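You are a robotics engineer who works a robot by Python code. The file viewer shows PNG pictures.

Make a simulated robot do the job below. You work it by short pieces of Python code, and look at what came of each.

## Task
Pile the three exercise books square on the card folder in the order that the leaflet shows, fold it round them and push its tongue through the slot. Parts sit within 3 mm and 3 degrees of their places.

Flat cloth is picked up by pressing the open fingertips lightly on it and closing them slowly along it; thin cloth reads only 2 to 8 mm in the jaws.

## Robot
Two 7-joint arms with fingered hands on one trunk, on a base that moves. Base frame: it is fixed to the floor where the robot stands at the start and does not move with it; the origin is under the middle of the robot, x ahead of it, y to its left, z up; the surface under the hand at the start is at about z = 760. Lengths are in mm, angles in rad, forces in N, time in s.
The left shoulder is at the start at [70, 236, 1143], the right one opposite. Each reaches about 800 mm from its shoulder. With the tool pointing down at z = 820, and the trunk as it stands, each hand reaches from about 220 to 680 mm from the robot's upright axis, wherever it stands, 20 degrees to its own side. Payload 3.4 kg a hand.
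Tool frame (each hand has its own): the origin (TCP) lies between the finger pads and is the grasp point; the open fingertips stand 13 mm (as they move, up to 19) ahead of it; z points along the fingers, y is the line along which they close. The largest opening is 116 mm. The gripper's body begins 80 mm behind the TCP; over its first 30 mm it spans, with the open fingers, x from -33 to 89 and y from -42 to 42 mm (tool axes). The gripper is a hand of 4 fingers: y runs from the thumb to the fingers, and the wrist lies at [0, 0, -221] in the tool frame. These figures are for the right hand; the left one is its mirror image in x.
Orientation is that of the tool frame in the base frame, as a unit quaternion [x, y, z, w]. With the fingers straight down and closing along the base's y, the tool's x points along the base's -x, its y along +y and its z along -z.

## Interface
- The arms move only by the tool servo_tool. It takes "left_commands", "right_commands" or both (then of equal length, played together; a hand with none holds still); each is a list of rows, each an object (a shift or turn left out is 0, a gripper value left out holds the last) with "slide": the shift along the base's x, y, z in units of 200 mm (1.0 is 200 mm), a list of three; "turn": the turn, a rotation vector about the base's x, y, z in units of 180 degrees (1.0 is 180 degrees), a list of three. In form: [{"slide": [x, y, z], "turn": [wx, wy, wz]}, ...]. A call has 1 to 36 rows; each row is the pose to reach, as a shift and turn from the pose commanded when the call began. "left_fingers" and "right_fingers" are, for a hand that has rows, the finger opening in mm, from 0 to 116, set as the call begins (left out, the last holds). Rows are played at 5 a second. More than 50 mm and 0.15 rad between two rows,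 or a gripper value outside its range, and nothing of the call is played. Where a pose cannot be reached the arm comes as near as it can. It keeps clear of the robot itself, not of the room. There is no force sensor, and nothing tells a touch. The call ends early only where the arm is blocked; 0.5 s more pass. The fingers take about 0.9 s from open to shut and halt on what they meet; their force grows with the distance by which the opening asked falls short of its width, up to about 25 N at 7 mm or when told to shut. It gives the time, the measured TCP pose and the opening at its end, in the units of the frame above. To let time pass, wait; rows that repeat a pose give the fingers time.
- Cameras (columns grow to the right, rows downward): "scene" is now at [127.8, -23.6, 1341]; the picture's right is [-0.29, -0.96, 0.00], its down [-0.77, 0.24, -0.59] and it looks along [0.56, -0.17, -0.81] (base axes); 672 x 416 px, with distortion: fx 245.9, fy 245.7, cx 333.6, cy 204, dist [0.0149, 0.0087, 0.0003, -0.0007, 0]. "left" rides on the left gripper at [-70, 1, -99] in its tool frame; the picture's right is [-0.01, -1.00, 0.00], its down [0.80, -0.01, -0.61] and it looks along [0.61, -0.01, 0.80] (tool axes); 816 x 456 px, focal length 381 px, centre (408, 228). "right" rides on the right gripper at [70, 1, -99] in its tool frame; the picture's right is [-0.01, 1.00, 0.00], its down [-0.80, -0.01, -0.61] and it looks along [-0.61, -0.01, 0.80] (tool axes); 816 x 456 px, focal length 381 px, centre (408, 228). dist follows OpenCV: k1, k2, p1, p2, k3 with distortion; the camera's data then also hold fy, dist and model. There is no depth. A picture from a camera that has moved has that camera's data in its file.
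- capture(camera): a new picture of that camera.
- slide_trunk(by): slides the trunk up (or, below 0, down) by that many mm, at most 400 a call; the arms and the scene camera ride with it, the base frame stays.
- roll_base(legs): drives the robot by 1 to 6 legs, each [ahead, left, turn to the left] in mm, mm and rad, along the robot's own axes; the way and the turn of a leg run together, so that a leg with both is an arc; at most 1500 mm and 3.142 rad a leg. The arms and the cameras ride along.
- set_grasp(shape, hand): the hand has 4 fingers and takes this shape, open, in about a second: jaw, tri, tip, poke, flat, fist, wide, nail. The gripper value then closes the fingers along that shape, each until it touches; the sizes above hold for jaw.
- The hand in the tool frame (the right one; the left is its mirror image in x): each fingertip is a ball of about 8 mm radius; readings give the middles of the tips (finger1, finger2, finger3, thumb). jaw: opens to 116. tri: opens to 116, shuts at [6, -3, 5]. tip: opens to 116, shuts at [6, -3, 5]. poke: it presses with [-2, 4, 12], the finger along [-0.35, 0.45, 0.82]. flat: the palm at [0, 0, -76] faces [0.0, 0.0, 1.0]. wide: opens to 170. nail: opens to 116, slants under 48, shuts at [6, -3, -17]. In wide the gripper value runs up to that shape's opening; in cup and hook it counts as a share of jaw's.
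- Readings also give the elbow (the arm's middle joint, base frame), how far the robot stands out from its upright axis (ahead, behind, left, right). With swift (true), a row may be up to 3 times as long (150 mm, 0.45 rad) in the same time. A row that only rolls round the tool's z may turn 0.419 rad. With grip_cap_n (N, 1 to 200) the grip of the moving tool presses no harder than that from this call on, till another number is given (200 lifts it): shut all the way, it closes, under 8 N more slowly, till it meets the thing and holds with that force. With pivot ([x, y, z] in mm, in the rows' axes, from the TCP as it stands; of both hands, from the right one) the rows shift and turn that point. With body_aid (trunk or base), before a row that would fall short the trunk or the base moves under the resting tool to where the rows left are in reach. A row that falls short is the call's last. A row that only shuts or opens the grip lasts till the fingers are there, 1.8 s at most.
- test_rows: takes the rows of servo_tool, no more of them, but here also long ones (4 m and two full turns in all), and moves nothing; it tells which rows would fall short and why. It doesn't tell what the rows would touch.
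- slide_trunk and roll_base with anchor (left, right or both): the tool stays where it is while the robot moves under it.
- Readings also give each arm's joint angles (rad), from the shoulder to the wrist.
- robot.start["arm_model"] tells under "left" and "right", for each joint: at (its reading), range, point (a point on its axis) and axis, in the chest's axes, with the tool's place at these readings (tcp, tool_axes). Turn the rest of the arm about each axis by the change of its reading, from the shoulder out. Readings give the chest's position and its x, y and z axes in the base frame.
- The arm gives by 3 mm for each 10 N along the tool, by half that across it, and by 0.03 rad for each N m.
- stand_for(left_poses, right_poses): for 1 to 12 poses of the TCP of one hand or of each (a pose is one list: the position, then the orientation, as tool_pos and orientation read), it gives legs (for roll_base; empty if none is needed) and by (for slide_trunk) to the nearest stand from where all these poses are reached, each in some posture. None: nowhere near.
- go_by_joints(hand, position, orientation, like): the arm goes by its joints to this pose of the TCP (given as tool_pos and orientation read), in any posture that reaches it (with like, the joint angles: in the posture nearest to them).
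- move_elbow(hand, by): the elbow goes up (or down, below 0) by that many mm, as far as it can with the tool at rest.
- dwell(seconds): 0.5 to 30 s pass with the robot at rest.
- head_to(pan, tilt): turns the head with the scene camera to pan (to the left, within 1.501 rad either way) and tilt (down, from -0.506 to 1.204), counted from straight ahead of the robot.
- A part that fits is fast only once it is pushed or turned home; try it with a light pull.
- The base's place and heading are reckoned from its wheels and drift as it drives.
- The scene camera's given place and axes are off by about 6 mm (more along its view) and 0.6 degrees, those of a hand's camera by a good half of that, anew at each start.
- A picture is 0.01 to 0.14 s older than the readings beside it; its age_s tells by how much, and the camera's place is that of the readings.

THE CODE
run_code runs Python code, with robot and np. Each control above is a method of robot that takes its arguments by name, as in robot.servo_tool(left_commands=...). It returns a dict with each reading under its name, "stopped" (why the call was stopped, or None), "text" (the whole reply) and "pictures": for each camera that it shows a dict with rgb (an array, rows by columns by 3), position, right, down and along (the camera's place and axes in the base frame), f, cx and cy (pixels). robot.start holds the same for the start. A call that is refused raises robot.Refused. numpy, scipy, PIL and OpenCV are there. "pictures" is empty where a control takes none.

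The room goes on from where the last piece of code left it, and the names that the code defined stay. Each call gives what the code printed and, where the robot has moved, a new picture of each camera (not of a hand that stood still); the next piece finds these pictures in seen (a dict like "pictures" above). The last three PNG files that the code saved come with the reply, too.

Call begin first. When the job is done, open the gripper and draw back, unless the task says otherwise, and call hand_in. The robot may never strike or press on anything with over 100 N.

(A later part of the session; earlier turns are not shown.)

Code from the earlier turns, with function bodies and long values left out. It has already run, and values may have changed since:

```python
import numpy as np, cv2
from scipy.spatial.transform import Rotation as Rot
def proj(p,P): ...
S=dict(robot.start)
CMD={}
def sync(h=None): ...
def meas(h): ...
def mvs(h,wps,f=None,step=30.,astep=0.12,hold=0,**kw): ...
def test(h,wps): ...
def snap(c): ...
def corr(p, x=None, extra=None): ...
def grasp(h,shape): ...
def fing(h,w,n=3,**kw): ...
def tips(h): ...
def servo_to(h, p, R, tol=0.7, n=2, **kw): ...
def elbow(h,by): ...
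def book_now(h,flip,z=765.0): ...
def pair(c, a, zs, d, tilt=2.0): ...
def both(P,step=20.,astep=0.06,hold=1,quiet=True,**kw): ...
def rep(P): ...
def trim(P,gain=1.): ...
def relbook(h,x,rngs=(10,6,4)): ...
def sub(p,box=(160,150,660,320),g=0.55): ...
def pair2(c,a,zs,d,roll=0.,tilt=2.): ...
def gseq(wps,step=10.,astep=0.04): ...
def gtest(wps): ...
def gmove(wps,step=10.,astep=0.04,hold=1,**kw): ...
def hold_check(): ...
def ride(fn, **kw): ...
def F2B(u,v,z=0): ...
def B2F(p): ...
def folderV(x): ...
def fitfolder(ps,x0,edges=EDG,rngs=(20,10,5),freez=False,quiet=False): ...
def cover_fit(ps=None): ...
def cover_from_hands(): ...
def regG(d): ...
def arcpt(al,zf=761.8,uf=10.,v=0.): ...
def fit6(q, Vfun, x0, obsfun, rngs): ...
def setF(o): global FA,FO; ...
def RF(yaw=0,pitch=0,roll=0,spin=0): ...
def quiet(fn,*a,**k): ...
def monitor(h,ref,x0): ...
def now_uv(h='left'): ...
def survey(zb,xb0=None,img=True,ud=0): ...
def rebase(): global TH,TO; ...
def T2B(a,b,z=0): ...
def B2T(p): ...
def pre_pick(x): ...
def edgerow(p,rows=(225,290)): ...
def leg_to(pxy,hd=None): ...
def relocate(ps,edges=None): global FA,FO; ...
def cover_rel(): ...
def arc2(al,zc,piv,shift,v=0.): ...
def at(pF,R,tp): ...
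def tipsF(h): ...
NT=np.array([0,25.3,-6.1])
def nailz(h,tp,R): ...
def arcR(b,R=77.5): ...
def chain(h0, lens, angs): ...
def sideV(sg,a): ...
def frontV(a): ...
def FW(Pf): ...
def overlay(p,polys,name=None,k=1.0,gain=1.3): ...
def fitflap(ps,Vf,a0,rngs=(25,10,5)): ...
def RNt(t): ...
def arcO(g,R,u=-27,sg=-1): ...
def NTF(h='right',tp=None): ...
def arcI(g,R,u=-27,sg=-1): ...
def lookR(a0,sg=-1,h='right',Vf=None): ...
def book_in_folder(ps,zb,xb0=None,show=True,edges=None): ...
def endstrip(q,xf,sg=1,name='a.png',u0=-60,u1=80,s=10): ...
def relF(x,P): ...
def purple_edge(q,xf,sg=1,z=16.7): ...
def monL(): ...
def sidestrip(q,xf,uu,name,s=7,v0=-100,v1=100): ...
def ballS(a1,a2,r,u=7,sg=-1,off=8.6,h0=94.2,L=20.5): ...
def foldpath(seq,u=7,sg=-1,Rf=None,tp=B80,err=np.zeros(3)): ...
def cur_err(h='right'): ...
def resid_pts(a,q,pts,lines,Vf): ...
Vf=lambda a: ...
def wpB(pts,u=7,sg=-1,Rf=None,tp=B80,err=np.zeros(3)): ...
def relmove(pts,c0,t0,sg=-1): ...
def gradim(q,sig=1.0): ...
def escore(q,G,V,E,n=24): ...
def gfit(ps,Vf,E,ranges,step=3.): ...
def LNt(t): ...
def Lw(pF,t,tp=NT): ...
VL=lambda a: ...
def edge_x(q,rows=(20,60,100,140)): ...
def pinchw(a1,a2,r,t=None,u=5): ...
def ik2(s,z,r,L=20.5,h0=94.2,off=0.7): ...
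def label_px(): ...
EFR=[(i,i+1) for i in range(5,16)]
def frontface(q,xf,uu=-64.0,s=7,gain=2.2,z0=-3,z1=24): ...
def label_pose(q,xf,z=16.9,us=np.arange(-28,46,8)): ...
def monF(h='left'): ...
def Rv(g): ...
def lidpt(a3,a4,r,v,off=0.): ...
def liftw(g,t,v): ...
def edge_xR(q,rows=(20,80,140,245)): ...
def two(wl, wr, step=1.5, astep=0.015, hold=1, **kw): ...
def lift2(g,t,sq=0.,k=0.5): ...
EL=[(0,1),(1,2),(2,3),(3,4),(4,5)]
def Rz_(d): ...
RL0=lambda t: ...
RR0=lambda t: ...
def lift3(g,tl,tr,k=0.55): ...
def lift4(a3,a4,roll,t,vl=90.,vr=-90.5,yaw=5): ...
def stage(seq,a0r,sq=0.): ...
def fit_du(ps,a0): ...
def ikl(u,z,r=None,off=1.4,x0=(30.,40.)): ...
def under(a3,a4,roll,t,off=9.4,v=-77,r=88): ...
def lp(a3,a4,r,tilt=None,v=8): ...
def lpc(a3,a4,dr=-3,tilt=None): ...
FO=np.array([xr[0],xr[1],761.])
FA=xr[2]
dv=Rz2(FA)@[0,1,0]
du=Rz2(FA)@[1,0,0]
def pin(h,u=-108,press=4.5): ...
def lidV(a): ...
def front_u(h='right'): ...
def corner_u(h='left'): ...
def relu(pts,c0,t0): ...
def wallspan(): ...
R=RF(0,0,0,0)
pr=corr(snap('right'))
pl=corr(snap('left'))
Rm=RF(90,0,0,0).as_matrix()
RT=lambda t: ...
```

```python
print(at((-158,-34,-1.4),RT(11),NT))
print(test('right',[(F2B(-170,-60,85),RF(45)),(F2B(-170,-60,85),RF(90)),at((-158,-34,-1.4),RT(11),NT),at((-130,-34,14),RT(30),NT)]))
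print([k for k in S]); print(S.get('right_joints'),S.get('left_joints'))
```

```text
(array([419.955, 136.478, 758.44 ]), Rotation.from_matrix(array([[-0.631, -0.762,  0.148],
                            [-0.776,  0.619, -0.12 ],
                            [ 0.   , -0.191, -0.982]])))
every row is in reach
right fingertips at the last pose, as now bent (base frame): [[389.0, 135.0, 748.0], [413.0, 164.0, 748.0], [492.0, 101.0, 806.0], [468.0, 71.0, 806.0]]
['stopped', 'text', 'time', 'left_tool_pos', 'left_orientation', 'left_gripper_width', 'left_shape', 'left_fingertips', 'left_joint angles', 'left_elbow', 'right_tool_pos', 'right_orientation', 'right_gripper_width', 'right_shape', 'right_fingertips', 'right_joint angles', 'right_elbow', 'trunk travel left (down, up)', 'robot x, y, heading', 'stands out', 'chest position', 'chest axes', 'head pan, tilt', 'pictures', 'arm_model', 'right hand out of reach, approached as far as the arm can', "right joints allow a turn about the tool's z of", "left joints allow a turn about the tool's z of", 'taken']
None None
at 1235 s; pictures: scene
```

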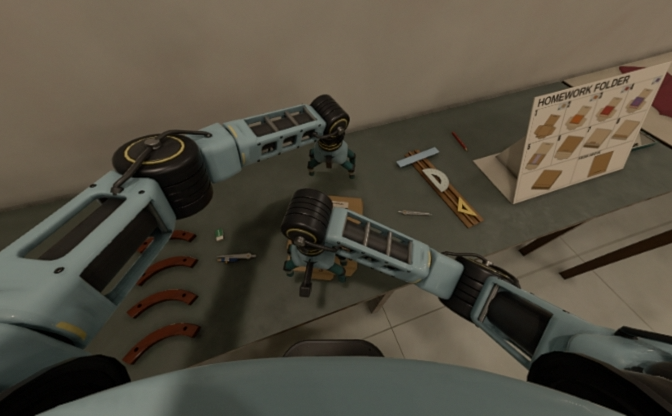

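```python
mvs('right',[(F2B(-170,-50,85),RF(45)),(F2B(-170,-50,70),RF(90))],f=60,step=20,astep=0.14,hold=1)
grasp('right','nail')
fing('right',40)
print(S['right_joint angles'],S['left_joint angles'])
wl=[(F2B(130,40,150),RF(0)),(F2B(110,190,150),RF(30)),(F2B(-40,220,130),RF(90)),(F2B(-160,140,80),RF(90)),(F2B(-164,66,12),RF(90))]
print(test('left',wl))
```

```text
right at [377.1 147.6 831.5] err [-3.3 -0.4  0.5] rot err [0.3 0.1 0. ] w 59.3 t 1237.9
nail 115.7 [[18.9, 65.0, 4.8], [-18.9, 65.1, 5.7], [-19.2, -64.8, 4.4], [19.3, -66.1, 4.6]] [377.1, 147.7, 831.5]
40 -> 39.3 [[18.6, 25.6, -15.4], [-19.2, 25.1, -15.9], [-19.2, -25.8, -16.5], [18.9, -26.2, -16.0]] [377.1, 147.7, 831.5]
[0.916, 0.424, -1.508, 2.105, -2.19, 1.679, 1.738] [1.365, 0.04, -1.656, 0.909, -1.861, 1.197, -0.735]
every row is in reach
left fingertips at the last pose, as now bent (base frame): [[424.0, 283.0, 768.0], [400.0, 254.0, 768.0], [491.0, 181.0, 769.0], [514.0, 210.0, 769.0]]
at 1241 s; pictures: scene, right
```

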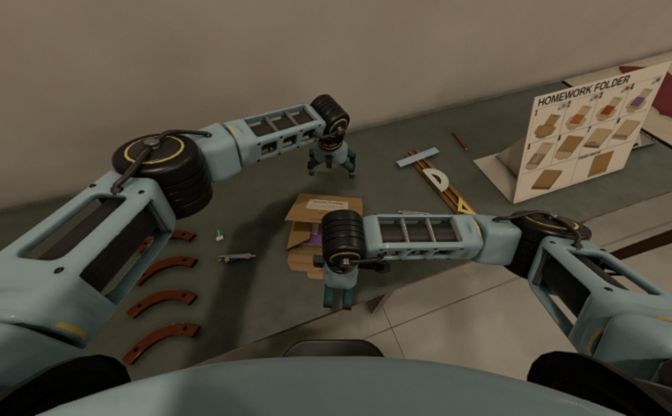

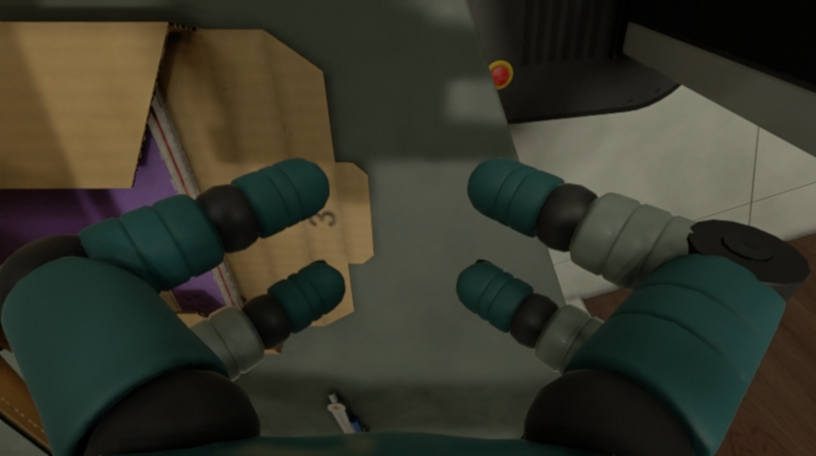

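```python
wl=[(F2B(135,30,150),RF(0)),(F2B(110,190,150),RF(30)),(F2B(-40,220,130),RF(90)),(F2B(-175,140,80),RF(90)),(F2B(-175,70,35),RF(90))]
mvs('left',wl[:3],f=80,step=30,astep=0.14,hold=0)
mvs('left',wl[3:],step=20,astep=0.14,hold=2)
pl=corr(snap('left')); pr=corr(snap('right'))
print(tipsF('left'))
print(S['right_joint angles'],S['left_joint angles'])
```

```text
left at [651.2 273.2 891.3] err [-0.4 -2.3  0.3] rot err [-0.1 -0.2  0.5] w 80.1 t 1244.8
left at [451.5 242.6 796.5] err [-0.7 -1.7  0.5] rot err [0.  0.  0.4] w 80.1 t 1248.3
[[-222.511   87.073   30.4  ]
 [-222.117   49.074   31.4  ]
 [-125.526   50.623   30.2  ]
 [-126.811   87.414   30.9  ]]
[0.916, 0.424, -1.508, 2.101, -2.19, 1.676, 1.735] [1.065, 0.735, -1.719, 2.194, -2.169, 1.415, 1.433]
at 1248 s; pictures: scene, left
```

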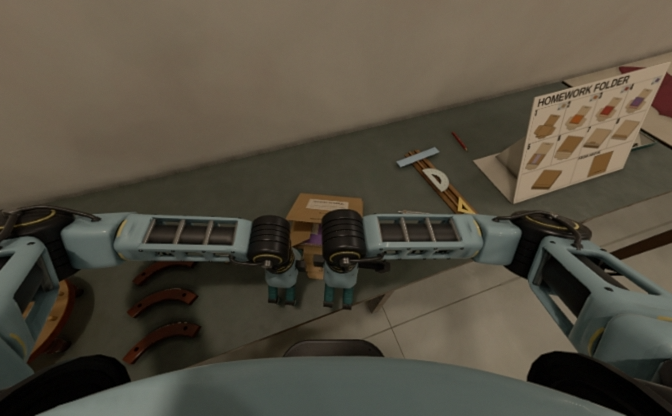

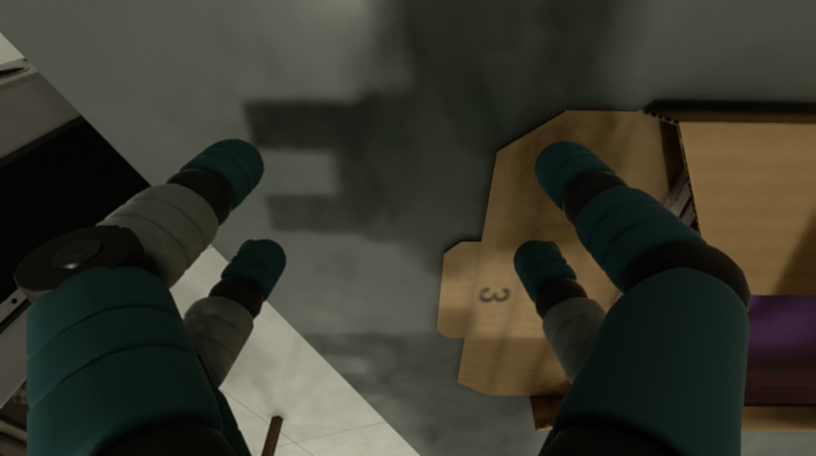

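```python
print(EFR)
for nm,q in (('left',pl),('right',pr)):
    x=fitfolder([q],[FO[0],FO[1],FA,761],edges=EFR,rngs=(12,6,4),quiet=False)
    print(nm,x, B2F(np.r_[x[0],x[1],761]), np.degrees(x[2]-FA))
def frontpoly(a=(0,0,0),A=-91.0,L=(24.5,22.15,9.25,6.9)):
    ang=np.radians([a[0],a[0]+a[1],a[0]+a[1]+a[2],a[0]+a[1]+a[2]])
    P=[np.array([A,0.0])]
    for l,t in zip(L,ang): P.append(P[-1]+l*np.array([-np.cos(t),np.sin(t)]))
    spec=((0,94.2),(1,94.2),(2,78.2),(2,34.5),(3,34.4),(4,27.4))
    V=[[P[i][0],v,P[i][1]] for i,v in spec]+[[P[i][0],-v,P[i][1]] for i,v in spec[::-1]]
    return np.array(V),np.array(P)
V,P=frontpoly()
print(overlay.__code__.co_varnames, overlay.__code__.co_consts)
o1=overlay(pl,[FW(V)],name='a.png',k=1.3); o2=overlay(pr,[FW(V)],name='b.png',k=1.3)
```

```text
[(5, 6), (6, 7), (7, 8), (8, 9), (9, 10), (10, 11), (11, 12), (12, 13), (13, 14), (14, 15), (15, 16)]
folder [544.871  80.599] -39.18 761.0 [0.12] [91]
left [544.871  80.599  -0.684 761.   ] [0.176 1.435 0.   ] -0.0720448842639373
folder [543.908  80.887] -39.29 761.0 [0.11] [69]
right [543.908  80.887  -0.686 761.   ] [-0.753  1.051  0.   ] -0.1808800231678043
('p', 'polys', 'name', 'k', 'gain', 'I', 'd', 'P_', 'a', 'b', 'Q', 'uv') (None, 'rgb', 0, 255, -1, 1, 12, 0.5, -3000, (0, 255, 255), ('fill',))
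at 1248 s; pictures: a.png, b.png
```

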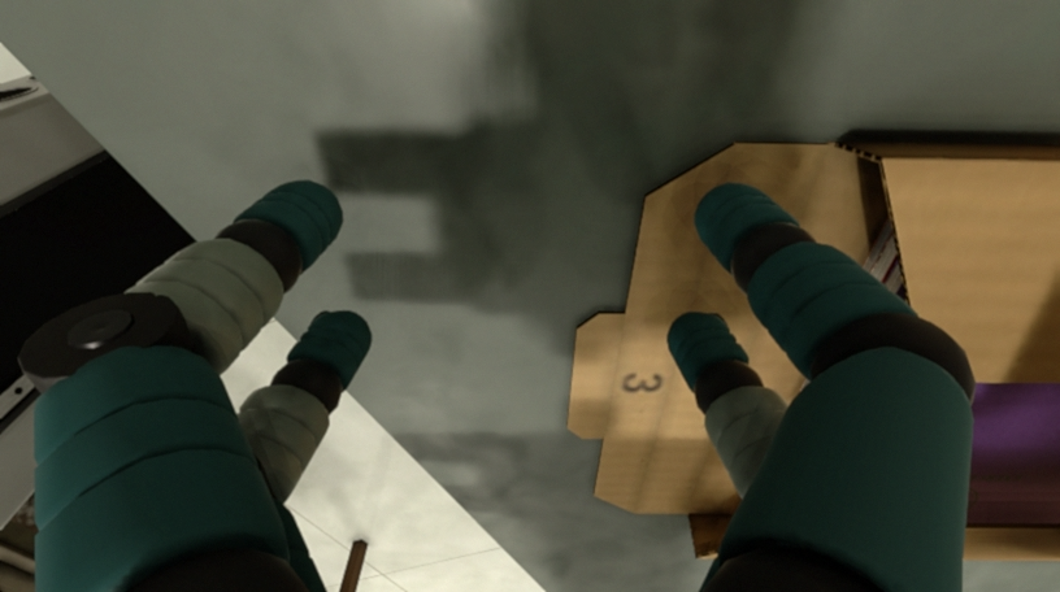

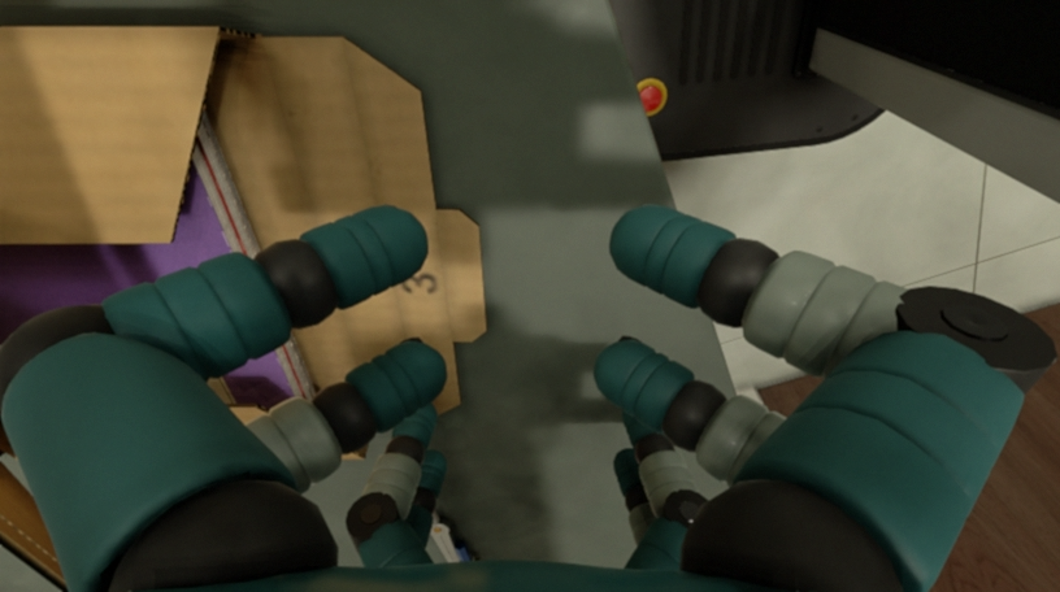

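```python
from PIL import Image, ImageDraw
def ov(q,polys,name=None,k=1.3,gain=1.3,box=None,closed=True,col=(0,255,255)):
    im=Image.fromarray(np.clip(q['rgb'].astype(float)*gain,0,255).astype(np.uint8))
    x0,y0=(box[0],box[1]) if box else (0,0)
    if box: im=im.crop(box)
    im=im.resize((int(im.width*k),int(im.height*k)),Image.BICUBIC)
    d=ImageDraw.Draw(im)
    for Pw in polys:
        uv=(proj(q,Pw)+0.5-np.array([x0,y0]))*k
        pts=[tuple(a) for a in uv]
        if closed: pts.append(pts[0])
        d.line(pts,fill=col,width=1)
    if name: im.save(name)
    return im
def stack(ims,name,vert=True):
    if vert:
        W=max(i.width for i in ims); H=sum(i.height for i in ims)
    else:
        W=sum(i.width for i in ims); H=max(i.height for i in ims)
    I=Image.new('RGB',(W,H)); o=0
    for i in ims:
        I.paste(i,(0,o) if vert else (o,0)); o+= i.height if vert else i.width
    I.save(name)
FO=np.array([544.4,80.7,761.0]); FA=FA-np.radians(0.12)
du=F2B(1,0,0)-F2B(0,0,0); dv=F2B(0,1,0)-F2B(0,0,0)
RL=RT(-3)
BI80=np.array([0,-48,5.0])
p,_=at((-125,66,18),RL,BI80)
mvs('left',[(p,RL)],step=10,hold=1)
servo_to('left',p,RL,n=2)
print(tipsF('left'))
z=tipsF('left')[2:,2].mean()
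p,R=CMD['left']
mvs('left',[(p+np.array([0,0,8-z-4.0]),R)],step=3,hold=2)
print(tipsF('left'))
p,R=at((-160,-30,14),RT(13),NT)
mvs('right',[(p+np.array([0,0,25]),R),(p,R)],step=12,hold=1)
servo_to('right',p,R,n=2)
print(NTF('right'),tipsF('right'))
pl=corr(snap('left')); pr=corr(snap('right'))
V,P=frontpoly()
stack([ov(pl,[FW(V)],k=1.2),ov(pr,[FW(V)],k=1.2)],'a.png')
```

```text
left at [452.7 239.2 786.8] err [ 0.3 -1.8  0.3] rot err [-0.4  0.1  0.2] w 80.1 t 1249.3
left at [452.5 241.9 787.6] err [0.1 0.9 1.1] [-0.46  0.    0.16] w 80.1
[[-221.275   85.798   23.649]
 [-221.02    47.805   24.882]
 [-124.587   48.844   19.113]
 [-125.658   85.645   19.628]]
left at [452.1 242.3 777.6] err [-2.1 -2.5  5.8] rot err [-0.8 -0.7  0.4] w 79.6 t 1253.3
[[-221.882   85.651   13.108]
 [-221.473   47.656   14.228]
 [-124.981   49.139    9.663]
 [-126.222   85.933   10.277]]
right at [420.  143.6 774. ] err [-1.6  1.4 -0.7] rot err [-0.   0.1  0.1] w 39.3 t 1255.5
right at [421.2 142.4 774.6] err [-0.4  0.2 -0.1] [ 0.05 -0.03 -0.01] w 39.3
[-160.478  -30.115   13.857] [[-162.863  -48.725   22.831]
 [-162.484  -10.925   23.472]
 [-113.022  -10.944   35.498]
 [-112.524  -49.044   35.059]]
at 1257 s; pictures: scene, right, left, a.png
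```

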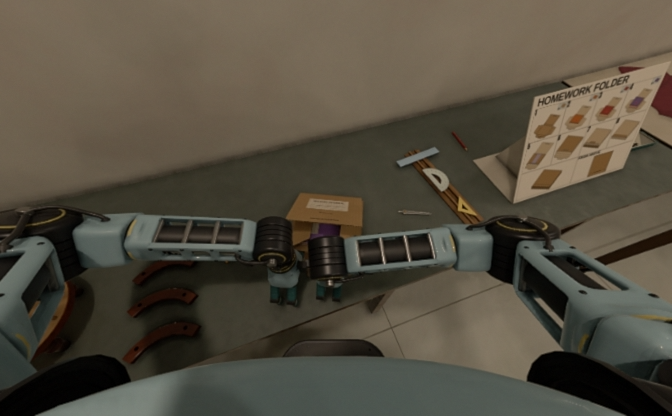

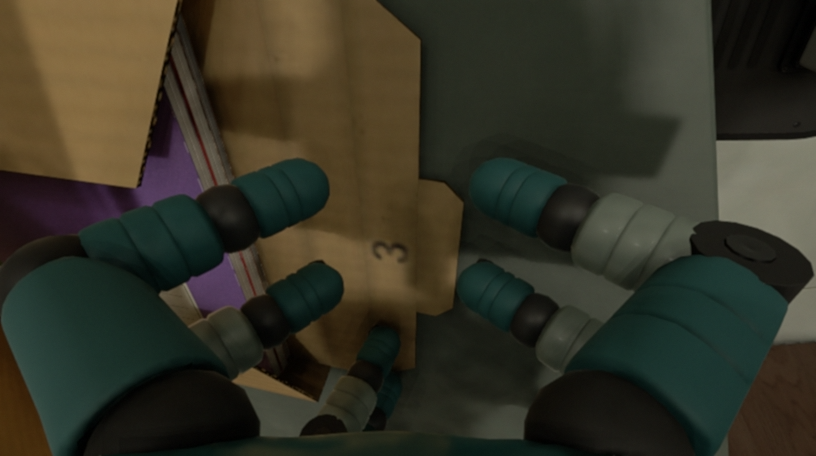

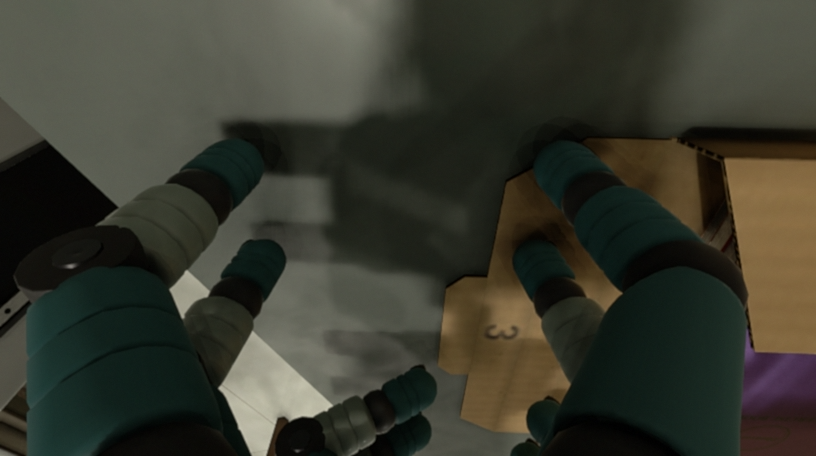

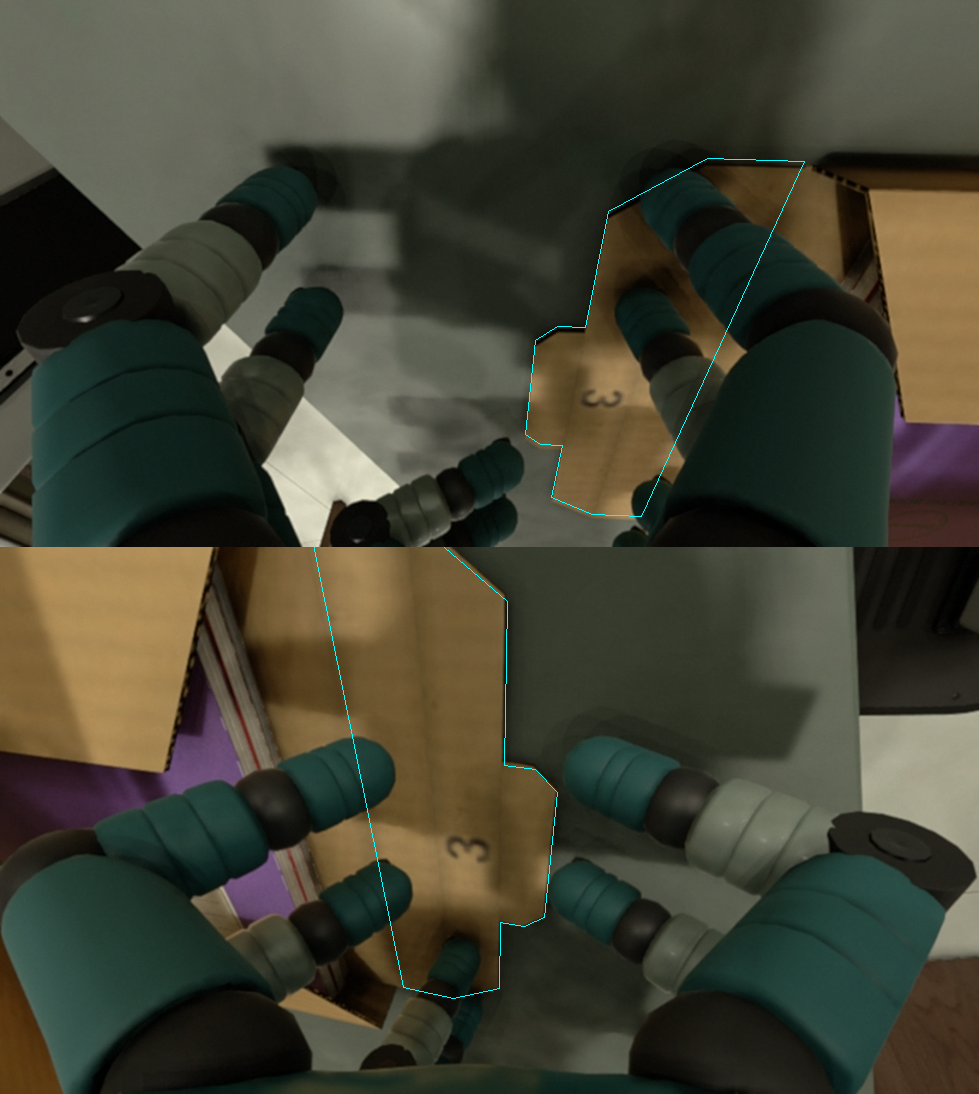

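```python
def nail_now():
    return np.round(NTF('right'),2)
R=RT(13)
p,_=at((-159,-28,4),R,NT); mvs('right',[(p,R)],step=4,hold=1); servo_to('right',p,R,n=1)
cR,_=CMD['right']; nR=nail_now(); print(nR)
for dz in (-4,-6,-8):
    mvs('right',[(cR+np.array([0,0,dz]),R)],step=2,hold=1,quiet=True); print(dz,nail_now())
```

```text
right at [420.4 142.5 763.4] err [-3.3 -0.6 -1.3] rot err [ 0.1 -0.  -0. ] w 39.3 t 1257.7
right at [424.4 142.9 765.2] err [ 0.7 -0.2  0.5] [ 0.05 -0.03 -0.01] w 39.3
[-158.32  -27.7     4.46]
-4 [-158.71  -27.45    2.62]
-6 [-160.13  -27.44    0.02]
-8 [-159.11  -25.84   -3.08]
at 1262 s; pictures: scene, right
```

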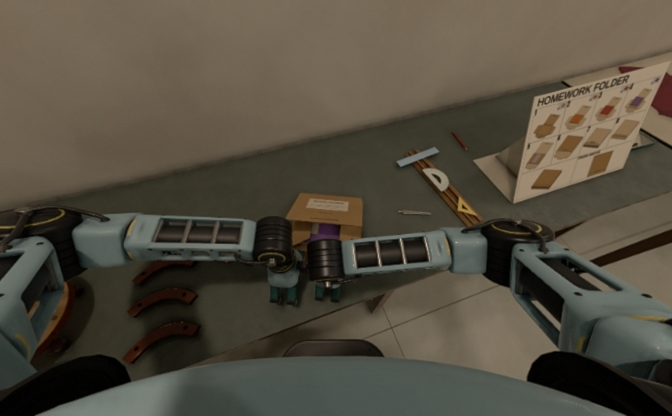

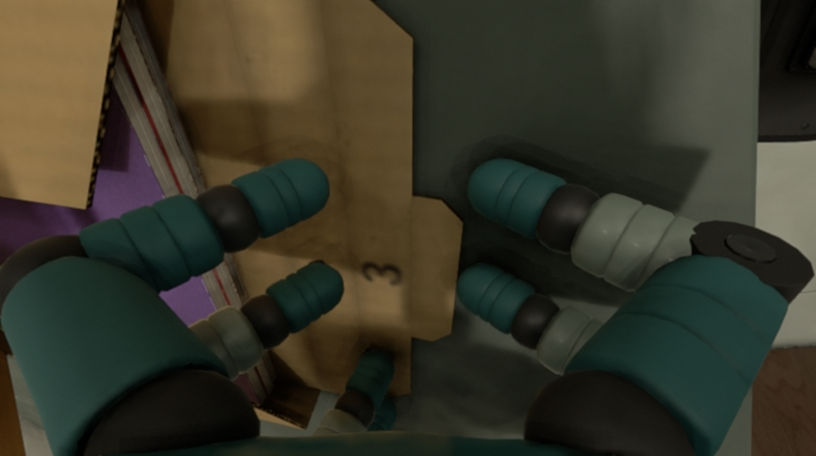

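```python
print(tipsF('right'), S['right_fingertips'], B2F(CMD['right'][0])-B2F(meas('right')[0]))
c,R=CMD['right']
ims=[]
def look(a=(0,0,0),boxl=(330,230,600,456),boxr=(340,130,610,356),k=1.8,A=-91.0):
    pl=corr(snap('left')); pr=corr(snap('right'))
    V,P=frontpoly(a,A=A)
    i1=ov(pl,[FW(V)],k=k,box=boxl,gain=1.7); i2=ov(pr,[FW(V)],k=k,box=boxr,gain=1.7)
    I=Image.new('RGB',(i1.width+i2.width,max(i1.height,i2.height))); I.paste(i1,(0,0)); I.paste(i2,(i1.width,0))
    return I
for d in (4,7,9.5):
    mvs('right',[(c+du*d,R)],step=1.5,hold=1,quiet=True); print(d,nail_now(),tipsF('right')[1], S['right_fingertips'][:2])
    ims.append(look())
stack(ims,'a.png')
```

```text
[[-161.43   -44.445    5.926]
 [-161.145   -6.645    6.519]
 [-111.652   -6.523   18.42 ]
 [-111.059  -44.622   18.027]] [[18.6, 25.6, -15.4], [-19.2, 25.1, -15.9], [-19.2, -25.8, -16.5], [18.9, -26.2, -16.0]] [2.34  0.247 0.595]
4 [-155.45  -26.85    0.57] [-159.823   -7.971    8.832] [[18.9, 27.1, -14.6], [-18.9, 27.7, -15.1]]
7 [-153.73  -26.74   -1.93] [-158.124   -7.361    7.764] [[18.9, 27.1, -14.6], [-19.4, 27.4, -16.5]]
9.5 [-151.97  -26.27   -0.1 ] [-155.479   -6.908    8.311] [[19.0, 25.9, -14.6], [-19.4, 26.8, -15.0]]
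at 1265 s; pictures: scene, right, a.png
```

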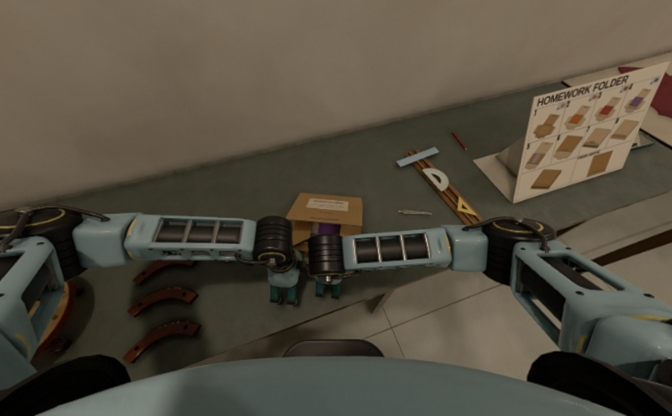

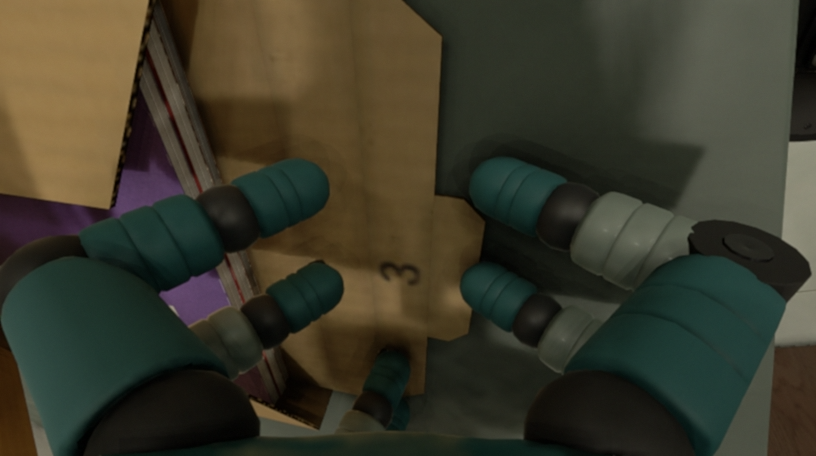

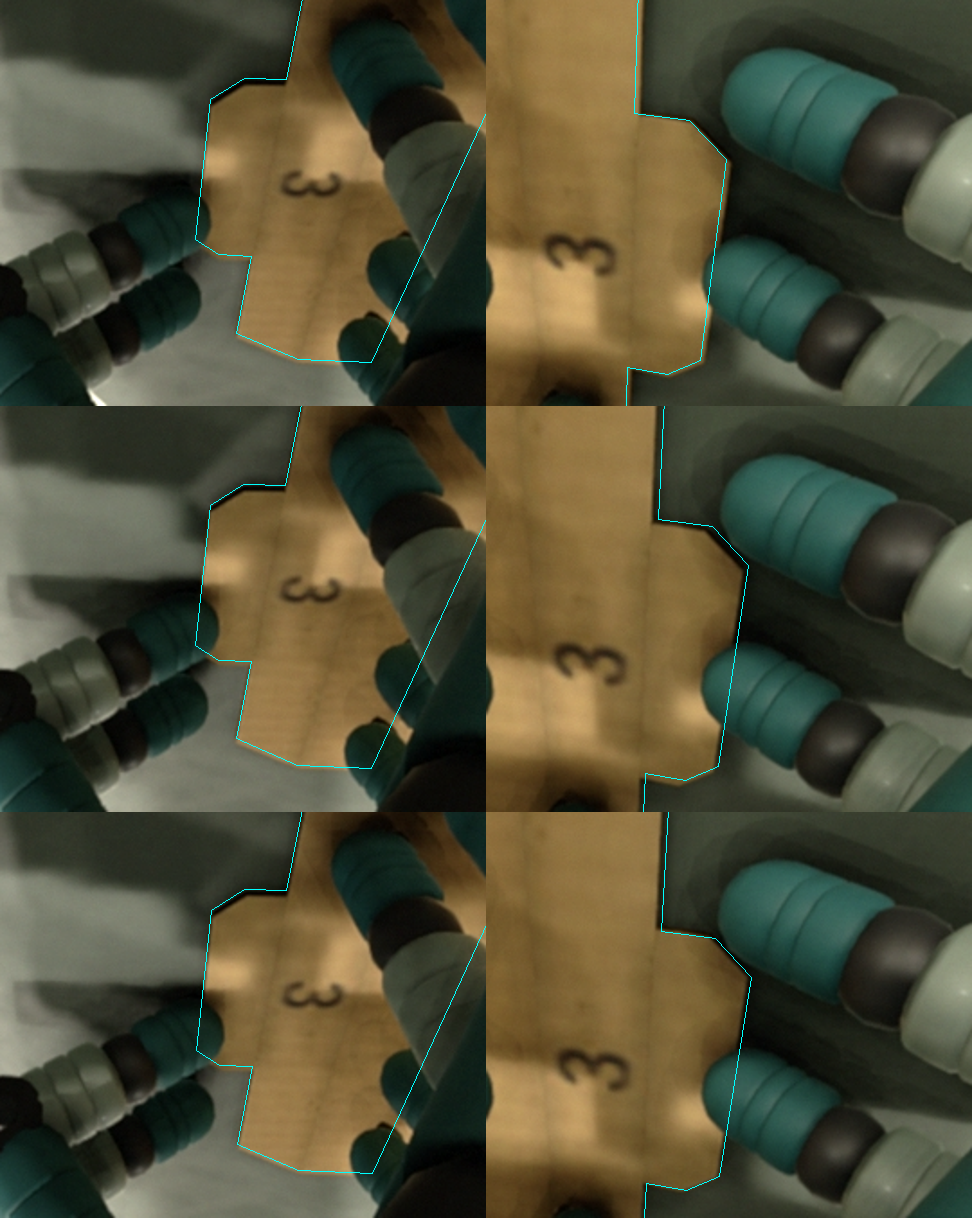

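```python
ims=[]
for d in (11,12.5):
    mvs('right',[(c+du*d+np.array([0,0,-0.5]),R)],step=1.0,hold=1,quiet=True); print(d,nail_now(),tipsF('right')[1], S['right_fingertips'][:2])
    ims.append(look())
stack(ims,'a.png')
```

```text
11 [-151.53  -26.86   -0.75] [-154.805   -7.915    8.86 ] [[19.3, 25.4, -15.8], [-19.0, 26.3, -16.1]]
12.5 [-150.43  -27.25   -1.85] [-155.031   -8.317    7.26 ] [[19.3, 25.4, -15.8], [-19.0, 27.7, -15.9]]
at 1267 s; pictures: scene, a.png
```

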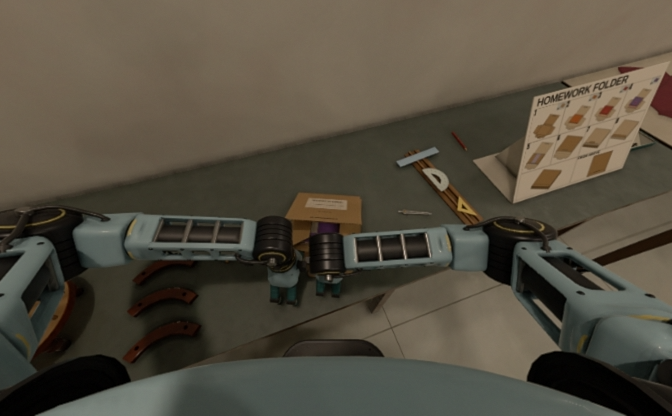

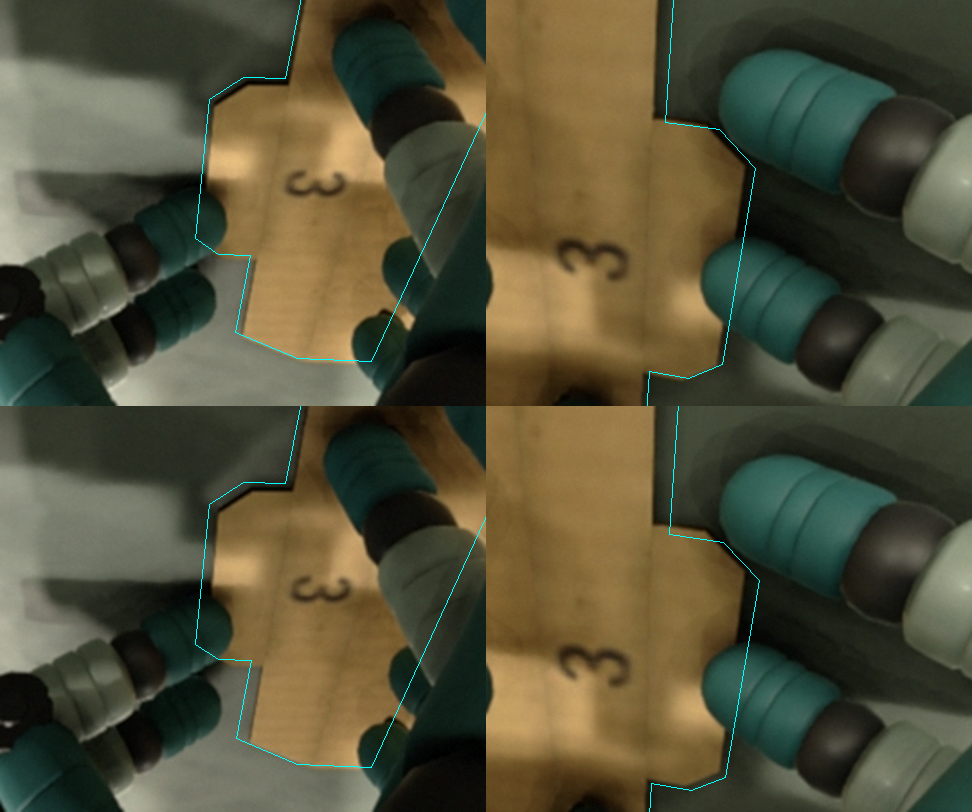

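```python
cN,RN=CMD['right']
n0=cN+RN.apply(NT)      # commanded nail point at theta=0
def arcN(th,tilt,comp=0.0,zoff=2.0,r=16.15):
    t=np.radians(th)
    pn=n0+du*(r-(r-comp)*np.cos(t)-0.0)+np.array([0,0,(r-comp)*np.sin(t)+zoff])
    R=RT(tilt)
    return (pn-R.apply(NT),R)
mvs('right',[arcN(0,13,-0.5,2.0),arcN(12,13,-0.5),arcN(25,13,-0.5)],step=0.8,astep=0.015,hold=1,quiet=True)
print(nail_now(),tipsF('right')[1], S['right_fingertips'][:2])
stack([look((0,0,25),A=-89)],'a.png')
```

```text
[-145.76  -27.29    4.65] [-147.952   -8.101   14.534] [[19.3, 25.4, -15.8], [-19.2, 25.2, -16.2]]
at 1271 s; pictures: scene, right, a.png
```

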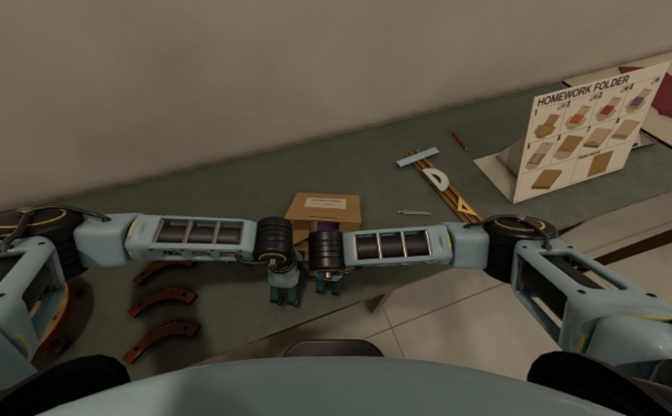

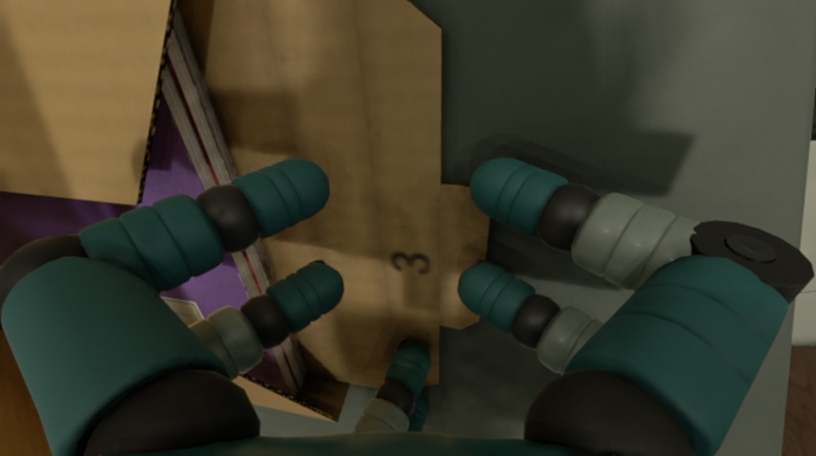

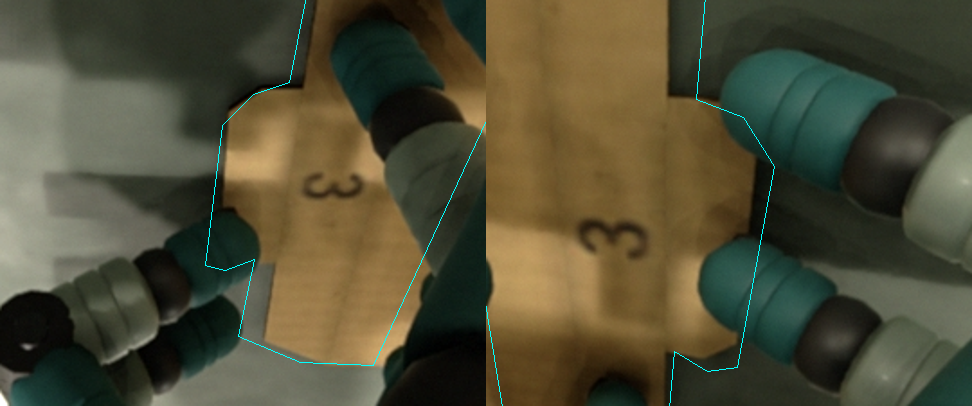

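```python
from scipy.optimize import least_squares, minimize
from scipy.ndimage import gaussian_filter, map_coordinates
def Wx(P,x):
    c_,s_=np.cos(x[2]),np.sin(x[2]); P=np.asarray(P,float)
    return np.c_[x[0]+c_*P[:,0]-s_*P[:,1], x[1]+s_*P[:,0]+c_*P[:,1], 761+P[:,2]]
pl=corr(snap('left')); pr=corr(snap('right'))
xs={}
for nm,q in (('left',pl),('right',pr)):
    x=fitfolder([q],[FO[0],FO[1],FA,761],edges=[(5,6),(6,7),(7,8),(13,14),(14,15),(15,16)],rngs=(25,12,6,4),quiet=False)
    xs[nm]=x
    print(nm,x, B2F(np.r_[x[0],x[1],761]), np.degrees(x[2]-FA))
ims=[]
for nm,q,box in (('left',pl,(380,100,760,456)),('right',pr,(250,0,630,400))):
    ims.append(ov(q,[Wx(frontpoly((0,0,a))[0],xs[nm]) for a in (0,25)],k=1.8,box=box,gain=1.8))
stack(ims,'a.png',vert=False)
print(tipsF('left'))
```

```text
folder [552.834  80.345] -36.63 761.0 [0.19] [58]
left [552.834  80.345  -0.639 761.   ] [6.758 5.059 0.   ] 2.594479344887758
folder [552.021  81.42 ] -36.77 761.0 [0.11] [46]
right [552.021  81.42   -0.642 761.   ] [5.448 5.377 0.   ] 2.4583274878074413
[[-221.96    85.287   13.184]
 [-221.626   47.283   13.999]
 [-125.474   47.906   11.007]
 [-125.801   85.708   10.391]]
at 1271 s; pictures: a.png
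```

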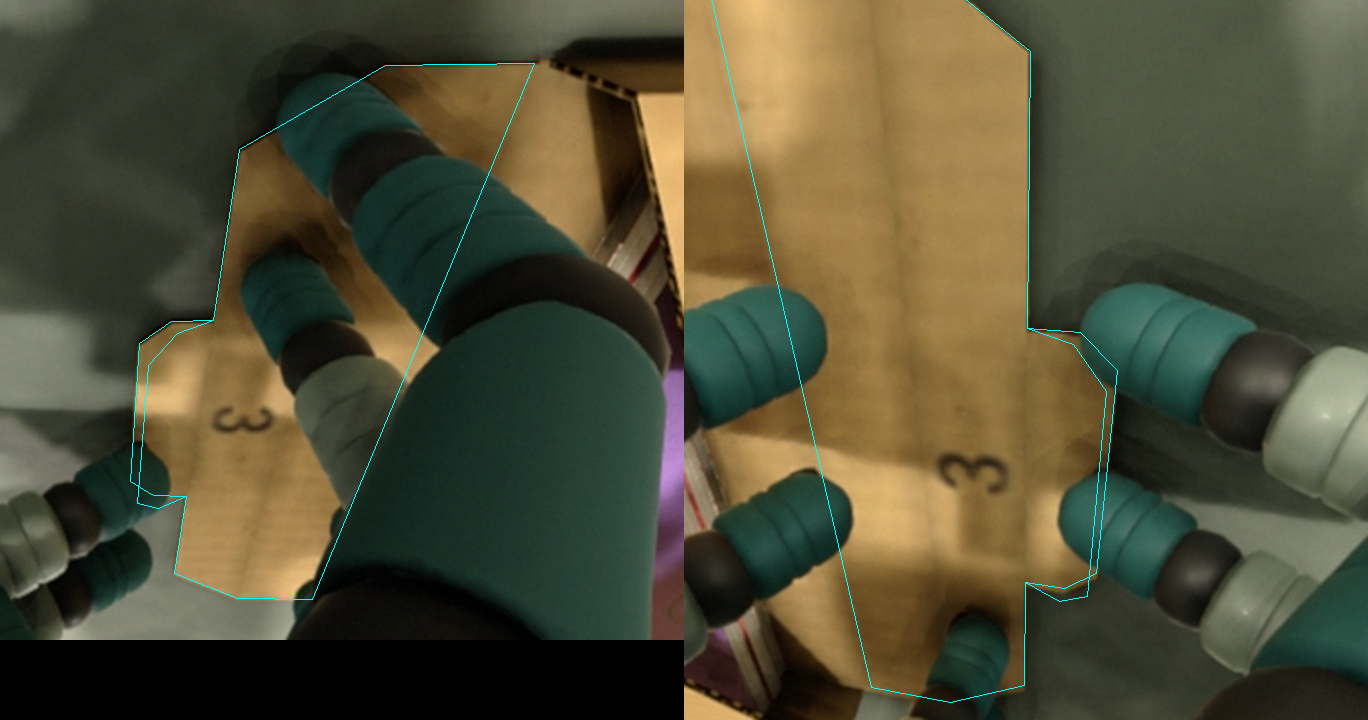

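```python
def setF(x):
    global FO,FA,du,dv
    FO=np.array([x[0],x[1],761.0]); FA=float(x[2])
    du=F2B(1,0,0)-F2B(0,0,0); dv=F2B(0,1,0)-F2B(0,0,0)
def Ru(g):  # raises +v side
    return Rot.from_rotvec(du*np.radians(g))
p,R=CMD['right']
mvs('right',[(p+np.array([0,0,8]),R),(p+np.array([0,0,14])-du*16,R)],step=6,hold=0,quiet=True)
p,R=CMD['left']
mvs('left',[(p+np.array([0,0,14]),R)],step=5,hold=1,quiet=True)
setF((np.array(xs['left'])+np.array(xs['right']))/2)
pl=corr(snap('left')); pr=corr(snap('right'))
for nm,q in (('left',pl),('right',pr)):
    x=fitfolder([q],[FO[0],FO[1],FA,761],edges=EFR,rngs=(12,6,4),quiet=False); xs[nm]=x
    print(nm,B2F(np.r_[x[0],x[1],761]), np.degrees(x[2]-FA))
i1=ov(pl,[],k=5,box=(370,330,500,456),gain=2.0); i2=ov(pr,[],k=5,box=(440,230,570,356),gain=2.0)
stack([i1,i2],'a.png',vert=False)
print(tipsF('left'),tipsF('right'))
```

```text
folder [551.135  79.792] -36.58 761.0 [0.16] [79]
left [-0.385 -1.646  0.   ] 0.11971311588794625
folder [551.048  80.881] -36.62 761.0 [0.17] [86]
right [-1.105 -0.826  0.   ] 0.08073109863369898
[[-222.993   90.99    23.151]
 [-224.381   53.015   24.114]
 [-128.924   49.146   18.463]
 [-126.989   86.999   18.472]] [[-171.971  -45.006   28.733]
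 [-170.264   -6.544   29.166]
 [-120.702   -8.609   41.017]
 [-121.786  -46.697   40.623]]
at 1273 s; pictures: scene, right, left, a.png
```

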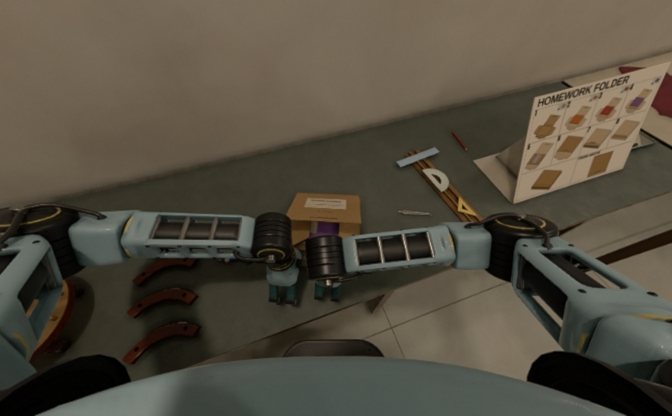

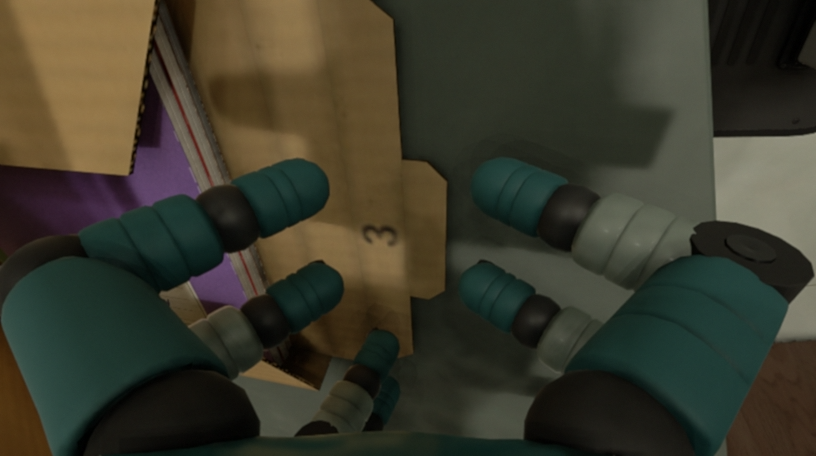

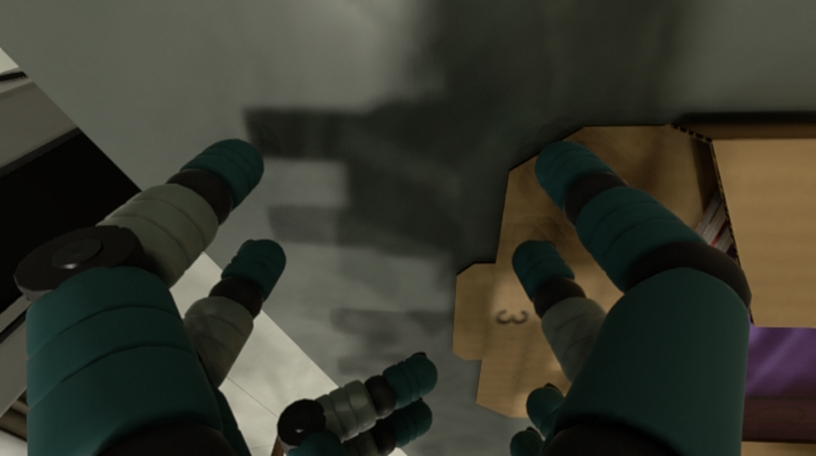

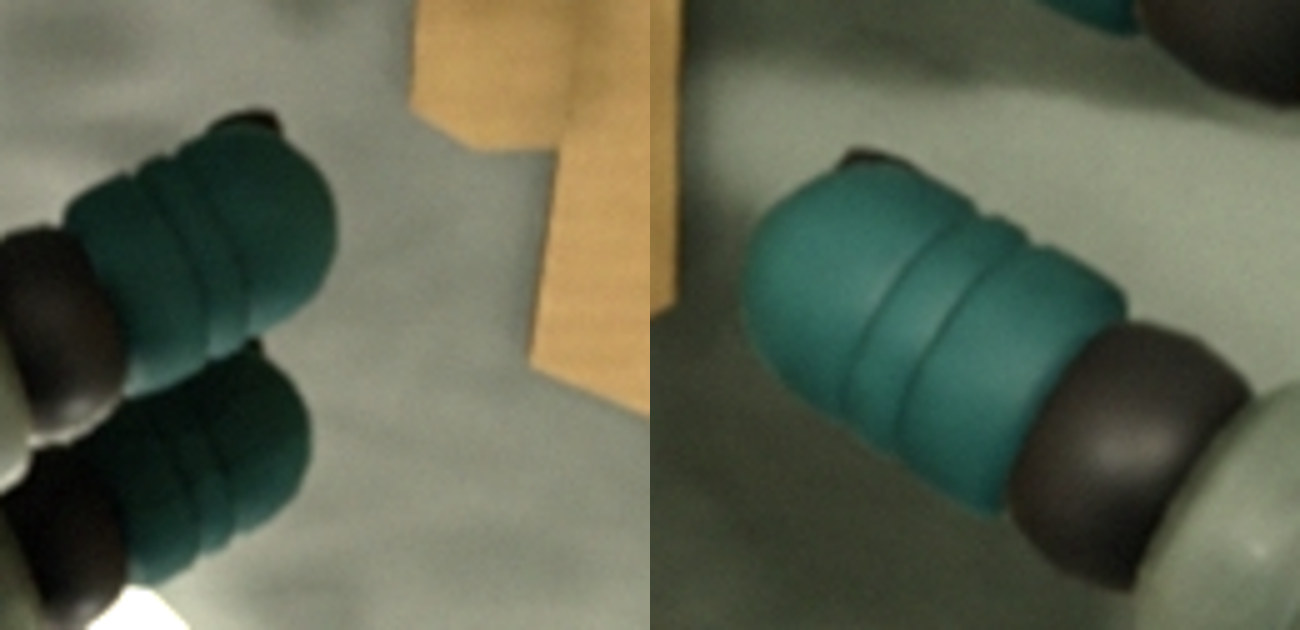

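```python
setF((np.array(xs['left'])+np.array(xs['right']))/2)
RL=RT(-3)
p,_=at((-122.5,62.5,18),RL,BI80)
mvs('left',[(p,RL)],step=6,hold=1,quiet=True)
servo_to('left',p,RL,n=1)
z=tipsF('left')[2:,2].mean()
p,R=CMD['left']
mvs('left',[(p+np.array([0,0,10-z-7.0]),R)],step=3,hold=2)
print(tipsF('left'))
R=Ru(-1.5)*RT(11)
p,_=at((-160,-33,6),R,NT); mvs('right',[(p,R)],step=6,hold=1,quiet=True); servo_to('right',p,R,n=1)
cR,_=CMD['right']; nR=nail_now(); print(nR,tipsF('right')[:2])
for dz in (-5,-7.5,-10,-12.5):
    mvs('right',[(cR+np.array([0,0,dz]),R)],step=2,hold=1,quiet=True); print(dz,nail_now(),tipsF('right')[:2,2],S['right_fingertips'][:2])
stack([look()],'a.png')
```

```text
left at [451.6 232.8 786. ] err [-0.1  0.8 -0.5] [0.06 0.05 0.35] w 80.0
left at [453.7 232.7 776.3] err [-0.5 -1.5  4.3] rot err [-0.5 -0.6  0.3] w 78.3 t 1276.8
[[-217.208   83.155   12.032]
 [-216.84    45.157   13.054]
 [-121.235   45.734    8.775]
 [-121.055   83.235    8.933]]
right at [423.9 133.5 765.7] err [ 0.1 -0.2 -0.1] [-0.17 -0.04 -0.06] w 39.1
[-159.81  -33.1     5.8 ] [[-161.803  -52.119   15.838]
 [-161.64   -13.622   15.184]]
-5 [-161.11  -32.19   -0.5 ] [9.538 8.884] [[19.3, 25.4, -15.8], [-19.2, 25.2, -16.2]]
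-7.5 [-160.87  -32.6    -0.36] [9.59 9.13] [[19.3, 25.4, -15.8], [-19.2, 25.2, -16.2]]
-10 [-161.22  -32.62   -2.96] [6.955 6.771] [[19.3, 25.4, -15.8], [-18.3, 24.2, -16.2]]
-12.5 [-161.14  -32.67   -2.39] [7.473 7.349] [[19.3, 25.4, -15.8], [-18.8, 25.0, -16.3]]
at 1283 s; pictures: scene, right, left, a.png
```

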